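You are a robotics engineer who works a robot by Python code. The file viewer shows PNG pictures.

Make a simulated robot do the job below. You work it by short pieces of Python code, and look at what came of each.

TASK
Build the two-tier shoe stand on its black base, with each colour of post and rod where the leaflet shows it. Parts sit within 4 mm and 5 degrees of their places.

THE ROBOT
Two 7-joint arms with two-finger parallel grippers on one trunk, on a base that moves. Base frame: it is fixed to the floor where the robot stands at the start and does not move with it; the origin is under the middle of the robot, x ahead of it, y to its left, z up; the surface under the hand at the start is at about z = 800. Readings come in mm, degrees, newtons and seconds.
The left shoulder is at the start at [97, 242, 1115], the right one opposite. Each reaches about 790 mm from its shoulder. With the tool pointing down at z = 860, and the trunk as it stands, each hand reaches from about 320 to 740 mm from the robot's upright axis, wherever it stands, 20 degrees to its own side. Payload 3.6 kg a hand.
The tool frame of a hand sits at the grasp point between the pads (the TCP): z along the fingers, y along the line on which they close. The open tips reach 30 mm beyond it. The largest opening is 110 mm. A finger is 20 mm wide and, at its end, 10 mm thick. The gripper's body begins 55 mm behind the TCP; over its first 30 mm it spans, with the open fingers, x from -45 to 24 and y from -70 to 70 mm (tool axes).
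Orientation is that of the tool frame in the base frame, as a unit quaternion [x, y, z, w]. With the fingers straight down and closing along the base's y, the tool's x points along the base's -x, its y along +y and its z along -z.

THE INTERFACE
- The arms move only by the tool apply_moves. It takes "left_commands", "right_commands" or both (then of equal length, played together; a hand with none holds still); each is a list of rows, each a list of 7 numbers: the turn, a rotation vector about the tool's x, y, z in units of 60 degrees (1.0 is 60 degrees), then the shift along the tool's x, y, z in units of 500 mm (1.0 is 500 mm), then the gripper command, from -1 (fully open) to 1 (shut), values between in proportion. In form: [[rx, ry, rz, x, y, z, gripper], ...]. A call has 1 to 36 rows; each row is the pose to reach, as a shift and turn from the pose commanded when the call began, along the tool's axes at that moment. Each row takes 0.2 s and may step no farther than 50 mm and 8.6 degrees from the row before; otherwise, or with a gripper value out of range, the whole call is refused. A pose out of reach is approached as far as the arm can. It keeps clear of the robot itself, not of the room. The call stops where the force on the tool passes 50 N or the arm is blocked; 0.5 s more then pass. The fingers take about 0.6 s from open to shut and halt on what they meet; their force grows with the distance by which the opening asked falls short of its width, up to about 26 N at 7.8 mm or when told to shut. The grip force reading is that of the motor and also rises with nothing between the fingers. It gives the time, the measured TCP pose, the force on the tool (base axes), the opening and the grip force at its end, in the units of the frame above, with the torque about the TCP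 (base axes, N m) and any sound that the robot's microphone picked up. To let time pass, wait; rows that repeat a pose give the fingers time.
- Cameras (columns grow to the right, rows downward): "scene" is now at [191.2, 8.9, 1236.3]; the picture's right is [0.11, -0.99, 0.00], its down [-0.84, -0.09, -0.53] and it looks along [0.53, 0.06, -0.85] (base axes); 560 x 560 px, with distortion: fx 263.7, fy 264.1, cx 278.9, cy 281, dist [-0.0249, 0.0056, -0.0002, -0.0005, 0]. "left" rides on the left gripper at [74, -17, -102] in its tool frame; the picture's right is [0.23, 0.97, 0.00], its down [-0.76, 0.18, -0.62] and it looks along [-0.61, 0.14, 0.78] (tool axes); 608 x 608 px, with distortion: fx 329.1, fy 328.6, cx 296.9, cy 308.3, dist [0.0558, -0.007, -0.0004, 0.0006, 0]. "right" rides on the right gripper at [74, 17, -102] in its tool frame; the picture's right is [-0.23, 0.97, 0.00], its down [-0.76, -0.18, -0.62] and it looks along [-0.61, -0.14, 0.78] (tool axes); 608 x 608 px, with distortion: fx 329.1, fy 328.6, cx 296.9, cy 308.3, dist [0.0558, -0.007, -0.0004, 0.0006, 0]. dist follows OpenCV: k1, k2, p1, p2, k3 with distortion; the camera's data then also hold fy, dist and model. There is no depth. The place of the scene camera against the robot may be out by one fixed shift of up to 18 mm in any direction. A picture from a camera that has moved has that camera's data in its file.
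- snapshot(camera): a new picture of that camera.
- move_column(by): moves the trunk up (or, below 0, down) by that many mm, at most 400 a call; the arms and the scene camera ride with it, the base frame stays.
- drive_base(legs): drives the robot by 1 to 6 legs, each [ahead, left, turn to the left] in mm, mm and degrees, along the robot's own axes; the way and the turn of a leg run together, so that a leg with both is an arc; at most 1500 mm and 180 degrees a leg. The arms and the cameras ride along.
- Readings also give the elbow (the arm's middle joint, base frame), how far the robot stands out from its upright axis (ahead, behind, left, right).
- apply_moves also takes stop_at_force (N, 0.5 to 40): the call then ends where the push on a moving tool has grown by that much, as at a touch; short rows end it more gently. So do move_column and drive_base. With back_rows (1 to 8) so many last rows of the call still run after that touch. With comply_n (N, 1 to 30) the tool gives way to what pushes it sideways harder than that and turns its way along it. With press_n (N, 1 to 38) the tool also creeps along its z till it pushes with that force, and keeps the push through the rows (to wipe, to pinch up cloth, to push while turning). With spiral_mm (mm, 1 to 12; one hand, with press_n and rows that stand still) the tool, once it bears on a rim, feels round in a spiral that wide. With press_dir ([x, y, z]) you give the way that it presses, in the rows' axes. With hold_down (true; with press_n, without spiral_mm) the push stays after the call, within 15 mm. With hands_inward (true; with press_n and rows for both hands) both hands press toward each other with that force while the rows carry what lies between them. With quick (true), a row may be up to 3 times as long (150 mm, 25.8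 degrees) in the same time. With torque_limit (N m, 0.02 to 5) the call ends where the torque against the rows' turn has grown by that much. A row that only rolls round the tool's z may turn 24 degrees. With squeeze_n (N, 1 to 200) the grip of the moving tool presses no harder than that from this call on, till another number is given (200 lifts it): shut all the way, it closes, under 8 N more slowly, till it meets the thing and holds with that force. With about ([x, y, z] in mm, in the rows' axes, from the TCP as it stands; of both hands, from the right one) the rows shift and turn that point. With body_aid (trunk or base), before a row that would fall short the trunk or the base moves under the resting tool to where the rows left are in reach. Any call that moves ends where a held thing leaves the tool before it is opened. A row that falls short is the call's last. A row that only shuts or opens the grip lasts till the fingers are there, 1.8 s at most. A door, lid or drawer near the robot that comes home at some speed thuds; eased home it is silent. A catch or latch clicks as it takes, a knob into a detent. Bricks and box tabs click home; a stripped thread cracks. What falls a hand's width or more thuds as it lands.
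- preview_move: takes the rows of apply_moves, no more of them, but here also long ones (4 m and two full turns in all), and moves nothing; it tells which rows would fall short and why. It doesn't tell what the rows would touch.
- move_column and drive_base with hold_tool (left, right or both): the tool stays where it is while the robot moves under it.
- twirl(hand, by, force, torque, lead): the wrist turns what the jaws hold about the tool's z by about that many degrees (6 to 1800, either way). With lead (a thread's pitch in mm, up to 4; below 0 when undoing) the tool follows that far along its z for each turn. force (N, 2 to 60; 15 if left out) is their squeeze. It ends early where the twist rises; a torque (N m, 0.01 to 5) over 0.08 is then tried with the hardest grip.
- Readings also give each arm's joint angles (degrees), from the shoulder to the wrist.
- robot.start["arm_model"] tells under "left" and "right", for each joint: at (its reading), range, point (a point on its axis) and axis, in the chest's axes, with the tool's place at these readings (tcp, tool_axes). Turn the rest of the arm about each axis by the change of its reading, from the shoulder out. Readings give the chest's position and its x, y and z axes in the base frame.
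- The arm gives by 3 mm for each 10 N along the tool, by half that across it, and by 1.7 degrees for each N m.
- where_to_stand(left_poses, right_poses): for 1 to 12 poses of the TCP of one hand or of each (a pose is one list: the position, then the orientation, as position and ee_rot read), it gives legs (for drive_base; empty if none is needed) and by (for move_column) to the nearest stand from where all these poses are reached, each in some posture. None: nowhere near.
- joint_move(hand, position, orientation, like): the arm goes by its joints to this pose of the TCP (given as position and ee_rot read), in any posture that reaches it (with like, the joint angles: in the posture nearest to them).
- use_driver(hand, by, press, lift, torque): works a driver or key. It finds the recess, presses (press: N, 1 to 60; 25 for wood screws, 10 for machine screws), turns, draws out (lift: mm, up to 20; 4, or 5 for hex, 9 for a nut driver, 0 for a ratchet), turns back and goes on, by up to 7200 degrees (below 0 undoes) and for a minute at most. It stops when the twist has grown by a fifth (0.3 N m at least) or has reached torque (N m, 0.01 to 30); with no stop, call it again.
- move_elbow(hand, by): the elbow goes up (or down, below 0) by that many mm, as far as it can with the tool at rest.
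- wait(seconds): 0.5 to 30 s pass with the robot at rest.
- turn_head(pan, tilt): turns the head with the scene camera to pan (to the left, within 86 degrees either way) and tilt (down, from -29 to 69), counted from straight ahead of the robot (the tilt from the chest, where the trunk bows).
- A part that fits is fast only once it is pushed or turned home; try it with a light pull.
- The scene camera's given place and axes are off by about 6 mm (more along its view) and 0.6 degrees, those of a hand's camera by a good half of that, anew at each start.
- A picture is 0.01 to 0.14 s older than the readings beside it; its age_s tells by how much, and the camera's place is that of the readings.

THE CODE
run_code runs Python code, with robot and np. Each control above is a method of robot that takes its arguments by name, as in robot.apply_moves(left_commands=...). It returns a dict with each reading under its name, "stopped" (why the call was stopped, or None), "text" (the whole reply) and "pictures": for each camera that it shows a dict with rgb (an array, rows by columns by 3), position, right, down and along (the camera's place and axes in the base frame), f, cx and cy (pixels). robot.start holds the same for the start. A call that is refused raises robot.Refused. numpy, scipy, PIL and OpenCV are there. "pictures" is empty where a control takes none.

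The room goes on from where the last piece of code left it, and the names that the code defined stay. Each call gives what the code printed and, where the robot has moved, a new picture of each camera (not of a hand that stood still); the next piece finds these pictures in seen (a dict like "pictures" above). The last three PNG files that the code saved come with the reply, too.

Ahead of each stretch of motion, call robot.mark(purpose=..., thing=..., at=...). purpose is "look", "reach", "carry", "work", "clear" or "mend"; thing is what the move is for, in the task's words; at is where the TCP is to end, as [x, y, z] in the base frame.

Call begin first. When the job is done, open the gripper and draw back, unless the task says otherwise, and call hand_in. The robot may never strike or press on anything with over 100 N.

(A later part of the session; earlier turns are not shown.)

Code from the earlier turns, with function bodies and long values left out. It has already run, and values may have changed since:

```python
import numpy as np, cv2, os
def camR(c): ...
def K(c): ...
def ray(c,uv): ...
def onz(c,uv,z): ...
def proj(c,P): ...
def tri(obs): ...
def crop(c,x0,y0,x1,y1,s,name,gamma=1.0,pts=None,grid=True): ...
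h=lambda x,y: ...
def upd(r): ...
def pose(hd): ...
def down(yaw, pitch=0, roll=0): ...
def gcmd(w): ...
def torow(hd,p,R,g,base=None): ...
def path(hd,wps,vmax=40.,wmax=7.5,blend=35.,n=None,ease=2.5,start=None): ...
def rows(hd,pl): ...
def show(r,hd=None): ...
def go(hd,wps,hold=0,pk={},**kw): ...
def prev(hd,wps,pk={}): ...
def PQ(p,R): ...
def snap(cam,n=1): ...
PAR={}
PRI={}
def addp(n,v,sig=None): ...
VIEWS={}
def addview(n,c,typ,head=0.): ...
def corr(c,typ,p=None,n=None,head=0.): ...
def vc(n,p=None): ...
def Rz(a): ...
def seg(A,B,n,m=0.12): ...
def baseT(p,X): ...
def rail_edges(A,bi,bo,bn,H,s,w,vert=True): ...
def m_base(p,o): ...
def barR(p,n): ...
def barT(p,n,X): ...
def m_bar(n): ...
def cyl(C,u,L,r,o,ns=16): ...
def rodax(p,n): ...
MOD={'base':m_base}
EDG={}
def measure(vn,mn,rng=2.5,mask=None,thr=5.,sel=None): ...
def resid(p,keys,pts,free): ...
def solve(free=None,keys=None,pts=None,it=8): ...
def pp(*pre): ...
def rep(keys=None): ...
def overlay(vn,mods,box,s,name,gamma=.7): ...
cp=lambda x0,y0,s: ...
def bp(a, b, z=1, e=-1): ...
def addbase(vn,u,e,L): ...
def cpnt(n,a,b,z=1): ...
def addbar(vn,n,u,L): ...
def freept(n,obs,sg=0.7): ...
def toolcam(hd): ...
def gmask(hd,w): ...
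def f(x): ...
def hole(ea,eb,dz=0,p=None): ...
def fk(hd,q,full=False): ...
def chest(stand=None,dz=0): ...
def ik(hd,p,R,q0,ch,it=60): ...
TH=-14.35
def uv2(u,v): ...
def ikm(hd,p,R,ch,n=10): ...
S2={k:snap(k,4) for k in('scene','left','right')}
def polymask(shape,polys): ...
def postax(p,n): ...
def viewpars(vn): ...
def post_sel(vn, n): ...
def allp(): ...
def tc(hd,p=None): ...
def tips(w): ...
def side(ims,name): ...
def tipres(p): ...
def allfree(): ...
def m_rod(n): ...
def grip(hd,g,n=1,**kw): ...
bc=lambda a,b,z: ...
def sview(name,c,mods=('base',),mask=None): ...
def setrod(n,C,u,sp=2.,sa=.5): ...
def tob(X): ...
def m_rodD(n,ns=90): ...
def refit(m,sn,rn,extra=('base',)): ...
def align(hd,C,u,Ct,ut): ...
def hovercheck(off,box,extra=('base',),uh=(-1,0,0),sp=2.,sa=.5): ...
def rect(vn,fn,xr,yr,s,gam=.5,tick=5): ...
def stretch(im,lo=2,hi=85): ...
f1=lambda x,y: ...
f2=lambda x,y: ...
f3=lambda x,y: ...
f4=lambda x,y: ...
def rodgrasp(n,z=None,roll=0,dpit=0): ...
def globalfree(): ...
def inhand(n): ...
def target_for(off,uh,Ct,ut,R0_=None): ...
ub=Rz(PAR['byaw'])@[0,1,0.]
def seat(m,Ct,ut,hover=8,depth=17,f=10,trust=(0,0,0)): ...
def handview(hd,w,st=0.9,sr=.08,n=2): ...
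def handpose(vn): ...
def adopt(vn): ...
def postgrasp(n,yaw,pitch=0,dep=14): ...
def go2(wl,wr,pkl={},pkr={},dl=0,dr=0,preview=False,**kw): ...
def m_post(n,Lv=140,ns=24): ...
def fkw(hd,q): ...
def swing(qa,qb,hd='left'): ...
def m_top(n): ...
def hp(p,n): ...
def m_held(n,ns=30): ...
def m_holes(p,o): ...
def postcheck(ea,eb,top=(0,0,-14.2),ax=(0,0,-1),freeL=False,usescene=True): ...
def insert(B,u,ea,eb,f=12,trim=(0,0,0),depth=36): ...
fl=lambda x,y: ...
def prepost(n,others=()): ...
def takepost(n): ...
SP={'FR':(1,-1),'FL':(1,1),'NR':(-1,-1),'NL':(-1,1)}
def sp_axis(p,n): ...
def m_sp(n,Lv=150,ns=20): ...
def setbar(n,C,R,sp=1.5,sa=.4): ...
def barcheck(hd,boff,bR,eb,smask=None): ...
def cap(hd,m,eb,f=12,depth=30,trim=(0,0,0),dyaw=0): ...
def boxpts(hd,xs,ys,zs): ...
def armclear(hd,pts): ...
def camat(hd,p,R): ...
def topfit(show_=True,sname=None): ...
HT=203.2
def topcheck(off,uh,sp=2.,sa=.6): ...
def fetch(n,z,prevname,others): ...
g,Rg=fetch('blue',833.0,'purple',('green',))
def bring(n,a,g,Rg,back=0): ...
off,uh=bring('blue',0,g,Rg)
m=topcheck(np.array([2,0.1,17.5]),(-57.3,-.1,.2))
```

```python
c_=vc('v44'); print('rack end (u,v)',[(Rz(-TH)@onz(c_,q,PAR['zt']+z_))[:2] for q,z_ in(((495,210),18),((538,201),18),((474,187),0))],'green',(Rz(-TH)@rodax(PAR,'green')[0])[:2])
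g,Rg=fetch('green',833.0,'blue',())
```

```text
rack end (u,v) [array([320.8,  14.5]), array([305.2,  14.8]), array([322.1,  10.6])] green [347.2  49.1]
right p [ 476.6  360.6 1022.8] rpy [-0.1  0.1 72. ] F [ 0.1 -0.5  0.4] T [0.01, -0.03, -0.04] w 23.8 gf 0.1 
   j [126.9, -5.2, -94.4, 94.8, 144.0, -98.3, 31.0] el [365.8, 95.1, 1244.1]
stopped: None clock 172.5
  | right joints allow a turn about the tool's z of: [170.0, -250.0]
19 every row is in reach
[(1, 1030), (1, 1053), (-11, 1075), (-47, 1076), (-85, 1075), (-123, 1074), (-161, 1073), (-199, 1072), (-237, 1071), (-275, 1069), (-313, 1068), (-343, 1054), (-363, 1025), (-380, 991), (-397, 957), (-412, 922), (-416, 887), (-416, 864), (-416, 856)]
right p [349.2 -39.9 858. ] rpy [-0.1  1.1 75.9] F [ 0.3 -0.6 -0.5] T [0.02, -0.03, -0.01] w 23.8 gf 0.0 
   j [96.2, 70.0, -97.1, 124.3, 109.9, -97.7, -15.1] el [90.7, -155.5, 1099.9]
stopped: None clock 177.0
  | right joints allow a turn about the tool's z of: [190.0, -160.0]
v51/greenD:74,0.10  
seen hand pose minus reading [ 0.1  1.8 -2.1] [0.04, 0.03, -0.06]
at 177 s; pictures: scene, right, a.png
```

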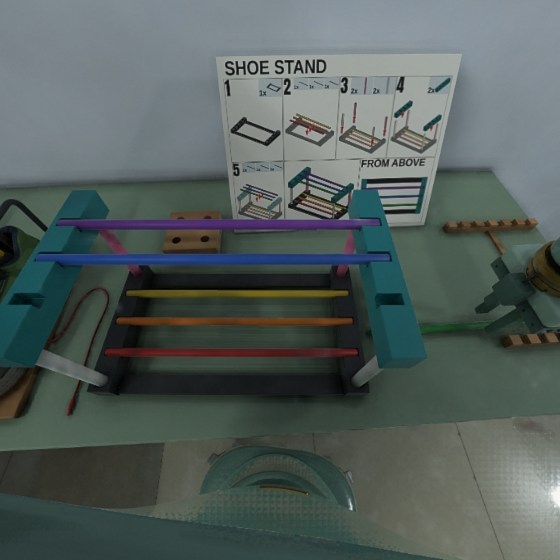

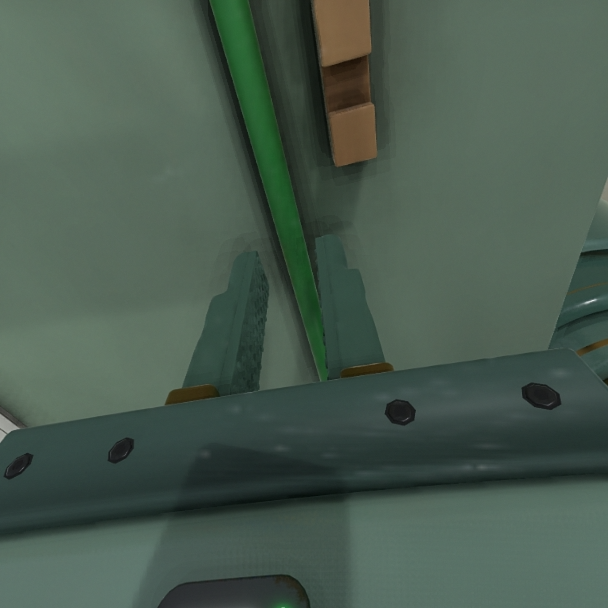

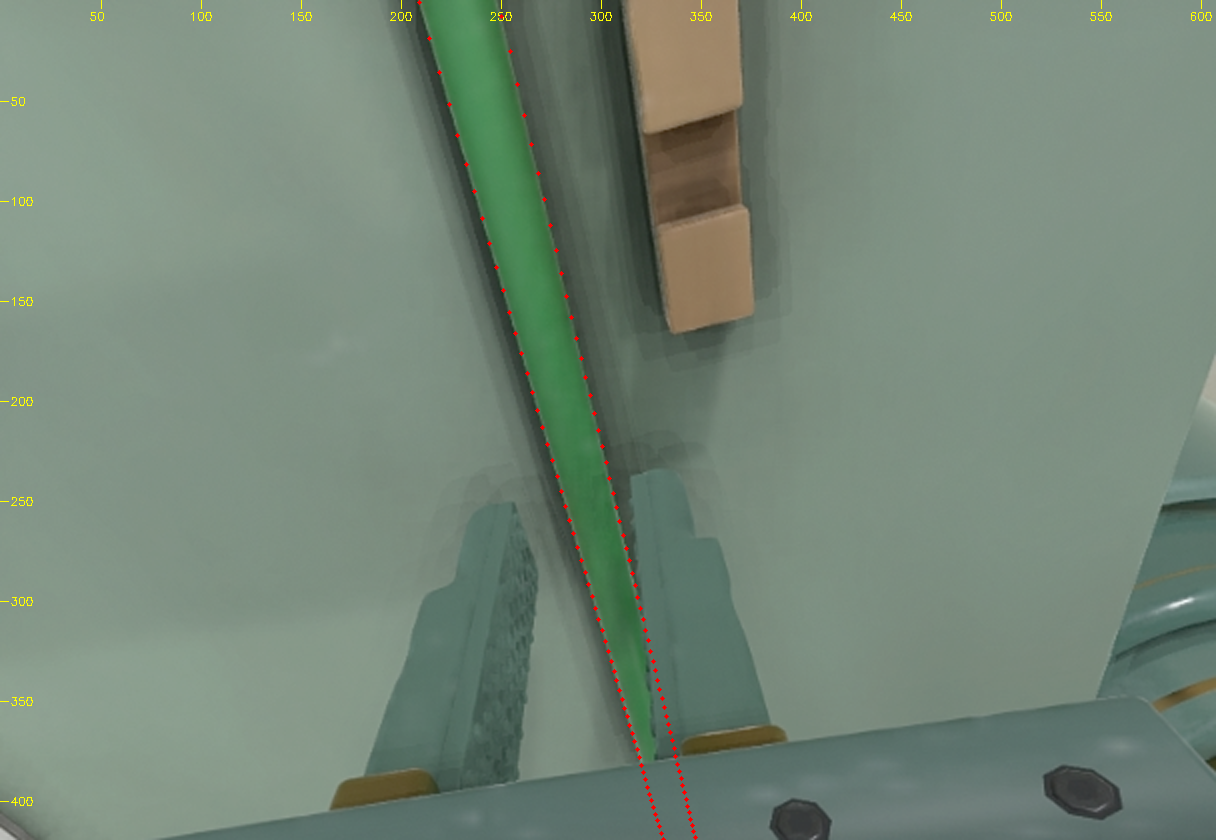

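```python
off,uh=bring('green',-52,g,Rg,back=14)
m=topcheck(off-[0,0,1],uh)
```

```text
right p [348.1 -37.2 834.7] rpy [ 0.1  1.1 75.8] F [0.4 0.5 0.8] T [0.03, -0.02, -0.02] w 23.8 gf 0.0 
   j [92.9, 69.3, -97.7, 123.2, 105.5, -94.3, -16.3] el [95.2, -155.1, 1091.3]
stopped: None clock 178.1
  | right joints allow a turn about the tool's z of: [190.0, -150.0]
right p [348.4 -37.4 834.5] rpy [ 0.1  1.1 75.8] F [-0.6  0.6  0.1] T [0.0, -0.02, 0.02] w 11.0 gf 26.4 
   j [92.9, 69.2, -97.7, 123.1, 105.5, -94.4, -16.3] el [95.2, -155.1, 1091.3]
stopped: None clock 178.7
  | right joints allow a turn about the tool's z of: [190.0, -150.0]
rod in hand [ 0.7 -0.4 20.4] [-57.3  -0.    0. ]
21 every row is in reach
[(-225, 11), (-225, 35), (-227, 71), (-229, 111), (-232, 150), (-234, 189), (-236, 227), (-220, 249), (-185, 251), (-147, 251), (-108, 251), (-70, 251), (-32, 251), (5, 251), (44, 250), (82, 250), (120, 250), (158, 250), (189, 244), (191, 223), (191, 216)]
right p [ 425.8  375.  1042.1] rpy [ 0.2  0.1 71.9] F [ 0.2 -1.5 -1.1] T [0.01, -0.03, -0.02] w 11.0 gf 26.5 
   j [131.7, -4.6, -91.0, 103.1, 147.6, -96.7, 38.2] el [356.2, 96.2, 1266.5]
stopped: None clock 183.5
  | right joints allow a turn about the tool's z of: [160.0, -260.0]
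[ 426.   375.7 1042.9]
expected ends [ -52.2 -192.1  216.8  -52.   190.6  216. ]
hs52/base:77,0.23  hs52/TR:56,0.33  hs52/TL:40,0.17  v54/TL:27,0.18  hs52/h52:31,0.25  v53/h52D:33,0.10  v54/h52D:22,0.14  
seen ends [ -52.  -191.6  216.1  -50.6  191.   216.6] centre [-51.3  -0.3 216.4]
h52x=426.41(0.17)  h52y=374.53(0.50)  h52z=216.36(0.58)  h52yaw=71.76(0.07)  h52pit=0.08(0.09)  h52r=5.90(0.04)
seen hand pose minus reading [ 0.9 -0.1  1. ] [0.07, -0.04, -0.23]
in hand [ 0.5  0.  20.4] [-57.3   0.1  -0.1]
at 184 s; pictures: scene, right, b.png
```

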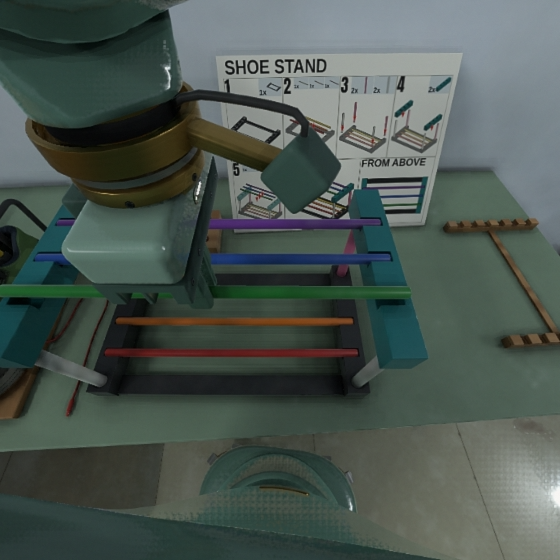

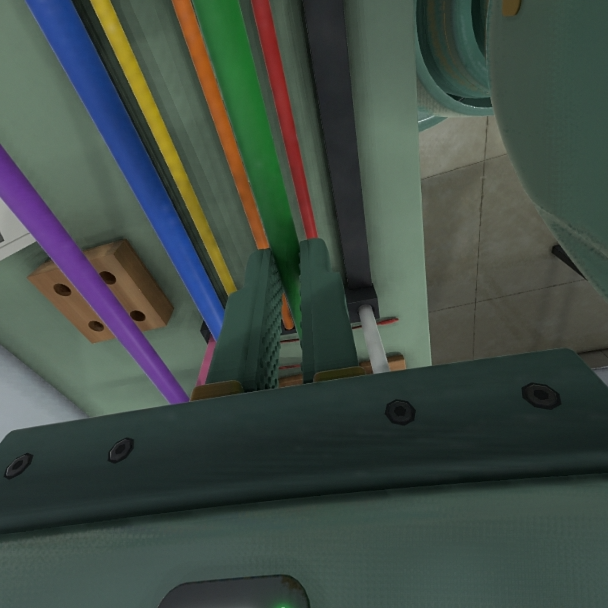

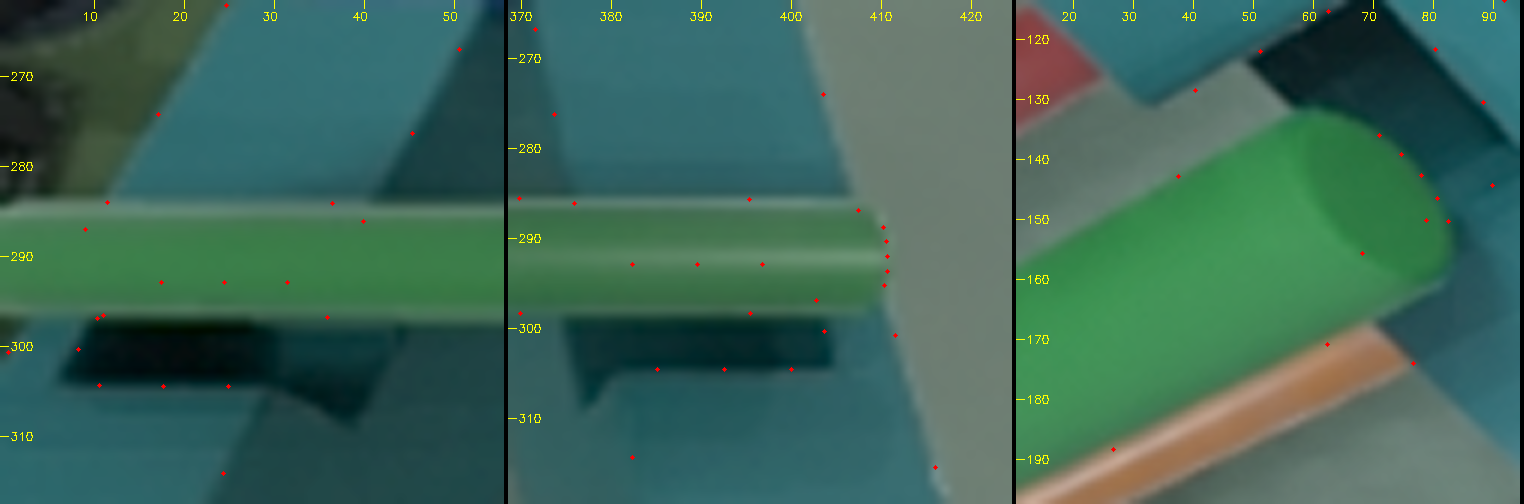

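```python
hh=seat(m,bc(-52,0.1,HT),ub,f=8,depth=18)
m=topcheck(np.array([.5,0,20.4]),(-57.3,.1,0))
```

```text
right p [ 426.7  375.5 1026.2] rpy [ 0.2  0.1 71.9] F [-0.5 -0.5  0.7] T [-0.02, 0.01, 0.03] w 11.0 gf 25.6 
   j [129.9, -5.2, -92.3, 103.9, 144.7, -95.0, 38.4] el [358.8, 94.7, 1257.5]
stopped: stopped in row 7 (right hand): the force on the tool changed by as much as was asked; the commanded pose now lies on the row's line, as far along as the tool got clock 185.6
  | right joints allow a turn about the tool's z of: [160.0, -260.0] | stopped in row 7 (right hand): the force on the tool changed by as much as was asked; the commanded pose now lies on the row's line, as far along as the tool got
target [ 426.1  375.6 1038. ] rod centre height over rail top -3.7643819733680175
expected ends [ -51.2 -191.2  199.8  -51.6  191.5  199. ]
hs55/base:81,0.38  hs55/TR:58,0.25  hs55/TL:48,0.23  v57/TL:28,0.15  hs55/h55:30,0.05  v56/h55D:17,0.12  v57/h55D:25,0.11  
seen ends [ -52.3 -190.6  199.9  -50.8  192.1  197.3] centre [-51.6   0.8 198.6]
h55x=426.47(0.18)  h55y=375.63(0.23)  h55z=198.61(0.35)  h55yaw=71.74(0.07)  h55pit=-0.39(0.11)  h55r=5.83(0.04)
seen hand pose minus reading [-1.9  1.6 -0.1] [0.05, -0.12, -0.0]
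in hand [ 0.8 -2.1 21.1] [-57.3  -0.2   0.3]
at 186 s; pictures: scene, right, b.png
```

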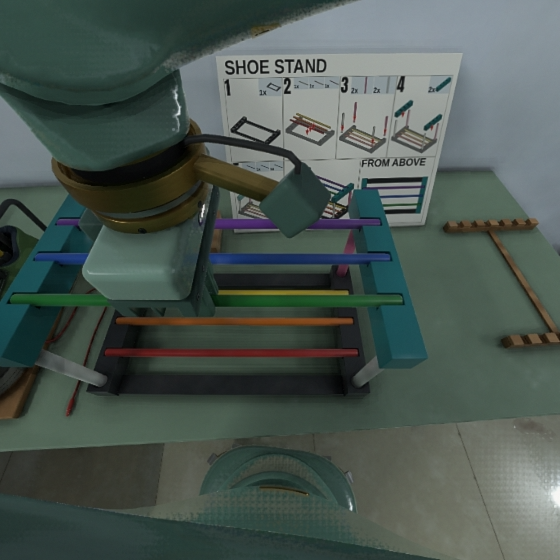

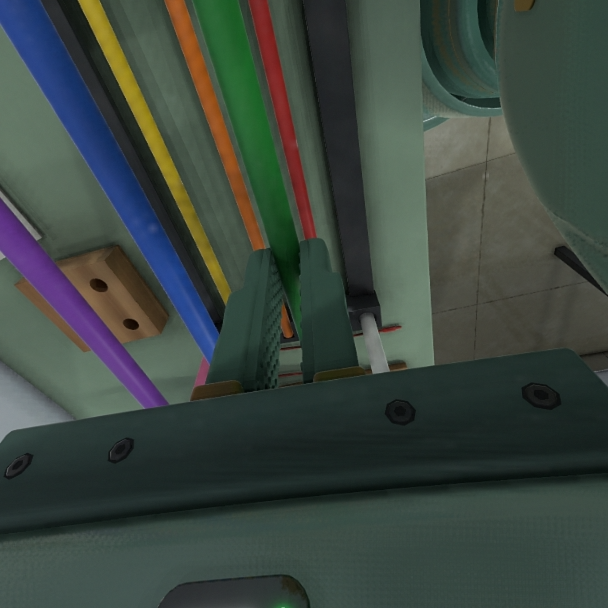

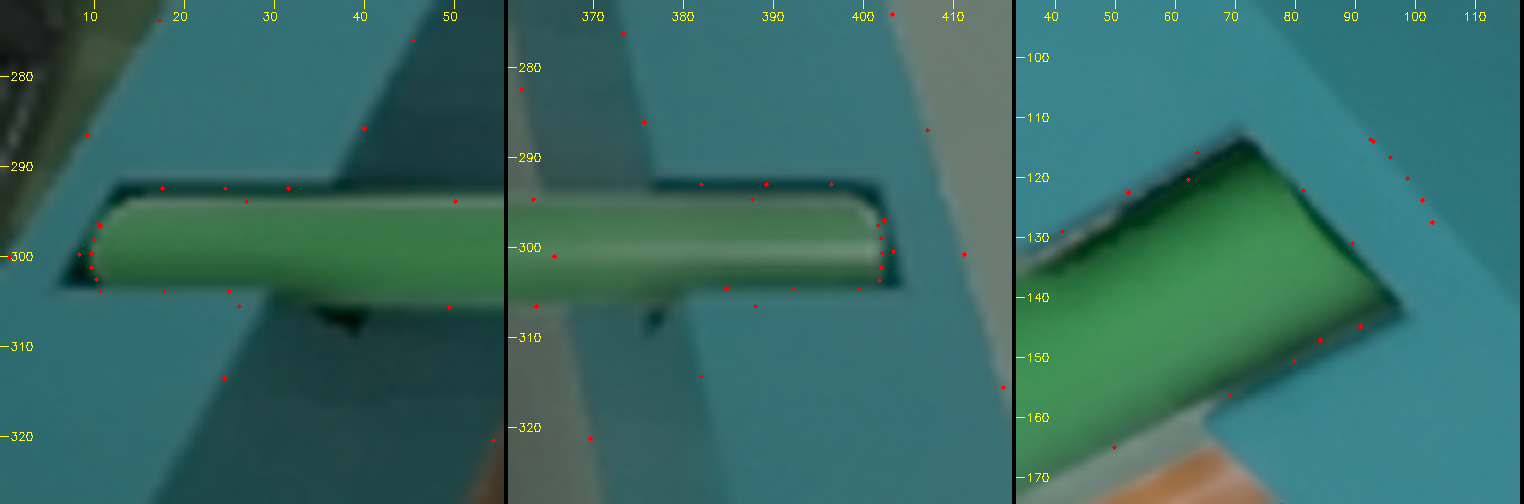

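```python
robot.mark(purpose='clear',thing='green rod',at=[400,-20,1080])
grip('right',gcmd(24))
p,R=pose('right')
wr=[(np.r_[p[:2],1080],None,None),((400,-20,1080),down(70),-1.)]
pl_,Rl=pose('left')
for cand in [(bc(30,370,280),down(-40,25)),(bc(50,350,280),down(-40,25)),(bc(60,340,275),down(-30,22))]:
    wl=[(cand[0],cand[1],-1.)]
    t_=robot.preview_move(left_commands=rows('left',path('left',wl,vmax=20)))['text']; print(t_)
    if 'every row' in t_: break
assert 'every row' in t_
assert 'every row' in prev('right',wr,dict(blend=30))['text']
r=go2(wl,wr,dict(vmax=20),dict(blend=30))
```

```text
right p [ 426.7  376.1 1025.2] rpy [ 0.2  0.1 71.9] F [-0.2 -0.2  0.4] T [0.02, -0.01, 0.0] w 23.9 gf 0.1 
   j [129.9, -5.1, -92.3, 104.0, 144.7, -95.0, 38.4] el [358.8, 94.7, 1257.5]
stopped: None clock 186.3
  | right joints allow a turn about the tool's z of: [160.0, -260.0]
every row is in reach
14 every row is in reach
left p [ 618.1  702.5 1086.3] rpy [ -0.1 -24.6 -40.3] F [ 0.3  0.4 -0.6] T [0.01, 0.01, 0.02] w 109.8 gf 0.0 
   j [141.8, 104.9, -90.8, 121.6, 146.2, -127.8, 49.8] el [377.8, 898.1, 1081.3]
right p [ 400.   -20.4 1078.9] rpy [ 0.1 -0.2 70. ] F [-0.4 -0.1  0.5] T [-0.03, -0.01, 0.01] w 108.3 gf 0.1 
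   j [130.0, 57.2, -95.3, 110.1, 155.4, -126.7, 4.9] el [142.4, -138.5, 1202.5]
stopped: None clock 189.4
  | left joints allow a turn about the tool's z of: [230.0, -130.0] | right joints allow a turn about the tool's z of: [200.0, -190.0]
at 189 s; pictures: scene, right, left
```

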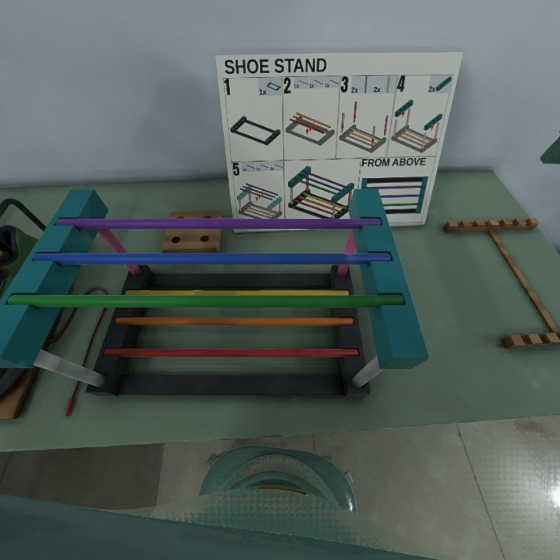

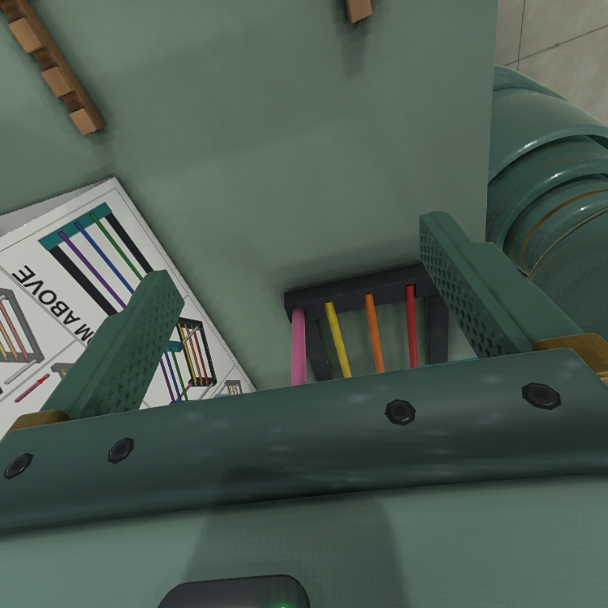

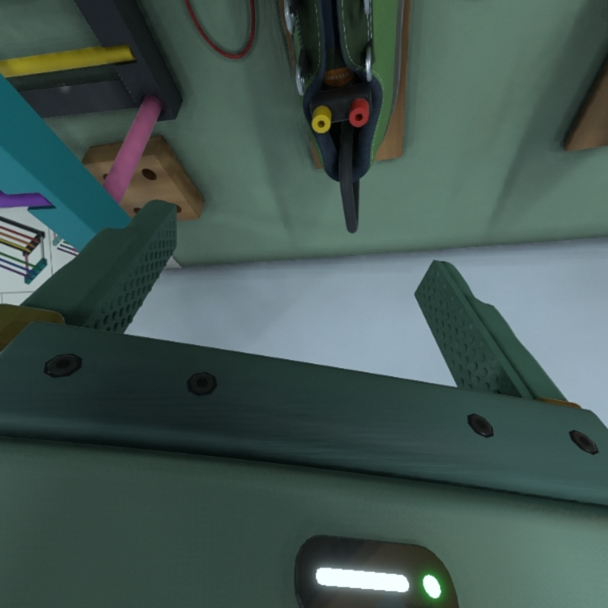

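```python
sview('fin',snap('scene',8))
FR_={'Fred':(-52,29.5),'Forange':(0,29.5),'Fyellow':(52,29.5),'Fgreen':(-52,199),'Fblue':(0,199),'Fpurple':(52,199)}
for n,(a_,z_) in FR_.items():
    setrod(n,bc(a_,0,z_),ub,3.,.8); addp(n+'r',5.87,.1); MOD[n]=m_rod(n)
for n in('TR','TL'):
    for q in('x','y','z'): PRI[n+q]=(PAR[n+q],2.)
fr=[n+q for n in FR_ for q in('x','y','z','yaw','pit')]+[n+q for n in('TR','TL') for q in('x','y','z','rx','ry','yaw')]+viewpars('fin')
for rg in (2.5,1.6):
    measure('fin','base',1.5,thr=6,sel=lambda i,P,q:not(350<q[0]<430 and q[1]<368) and not 290<q[1]<310)
    for mn in ['TR','TL']: measure('fin',mn,rg,thr=7)
    for mn in FR_: measure('fin',mn,rg,thr=10,sel=(lambda i,P,q:q[1]<293) if mn=='Fyellow' else None)
    keys=[k for k in EDG if k[0]=='fin']; solve(fr,keys=keys,pts=[])
rep(keys)
for n,(a_,z_) in FR_.items():
    C,u_=rodax(PAR,n); print(n,'off',tob(C)[0]-[a_,0,z_],'yaw %.2f pitch %.2f'%(PAR[n+'yaw']-PAR['byaw']-90,PAR[n+'pit']))
for n,eb in(('TR',-1),('TL',1)): print(n,'off',tob(barT(PAR,n,(0,0,0)))[0]-[0,eb*184.8,169],'yaw %.2f rx %.2f ry %.2f'%((PAR[n+'yaw']-PAR['byaw']+90)%180-90,PAR[n+'rx'],PAR[n+'ry']))
overlay('fin',['base','TR','TL']+list(FR_)+list(SP),(0,170,450,410),3.3,'a.png')
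side([crop(S2['scene'],0,30,560,430,1.4,None,.8,grid=False),crop(VIEWS['fin']['c'],0,30,560,430,1.4,None,.8,grid=False)],'b.png')
```

```text
fin/base:83,0.24  fin/TR:61,0.27  fin/TL:60,0.18  fin/Fred:41,0.14  fin/Forange:42,0.08  fin/Fyellow:20,0.18  fin/Fgreen:40,0.15  fin/Fblue:37,0.27  fin/Fpurple:37,0.08  
Fred off [0.5 0.3 0.2] yaw 0.07 pitch 0.11
Forange off [0.6 0.2 0. ] yaw -0.09 pitch 0.08
Fyellow off [ 0.5 -0.   0.1] yaw 0.07 pitch -0.04
Fgreen off [-0.5 -1.6  0.2] yaw -0.00 pitch 0.08
Fblue off [ 0.1  0.1 -0.8] yaw -0.02 pitch 0.09
Fpurple off [-0.   0.2 -0.8] yaw -0.08 pitch -0.07
TR off [-0.   0.5  0.6] yaw 0.15 rx -0.06 ry -0.11
TL off [-0.2 -0.3 -0.6] yaw -0.03 rx 0.32 ry -0.05
at 189 s; pictures: a.png, b.png
```

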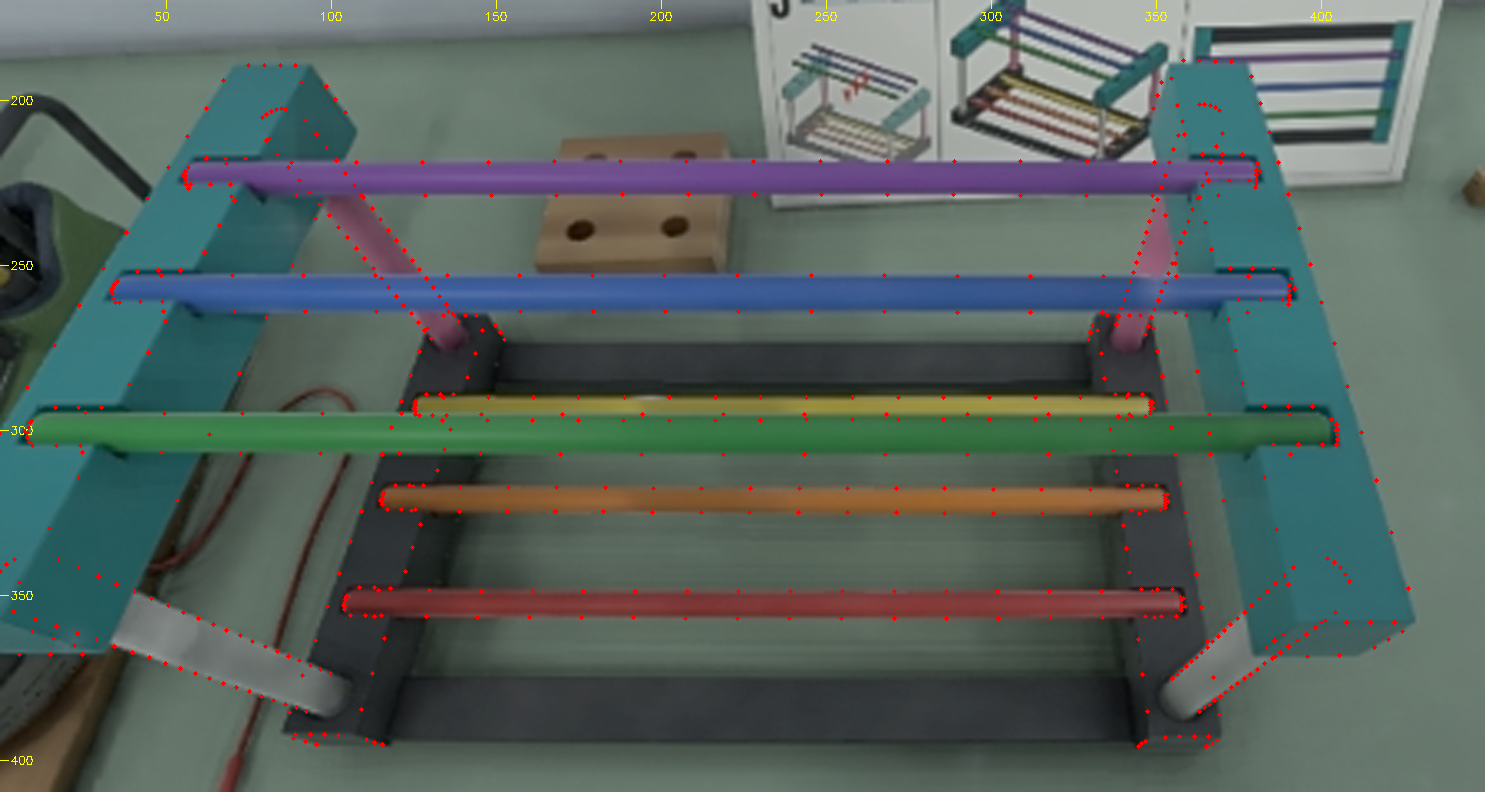

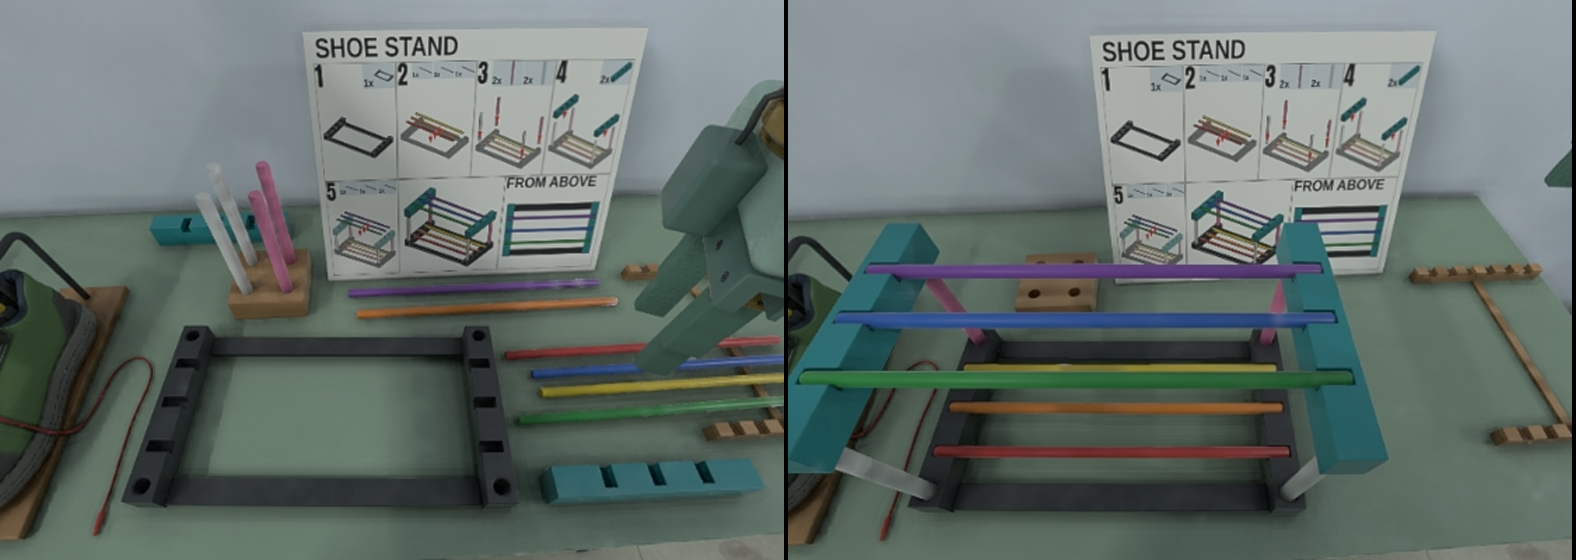

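Request:
hand_in()

```text
Handed in.
```

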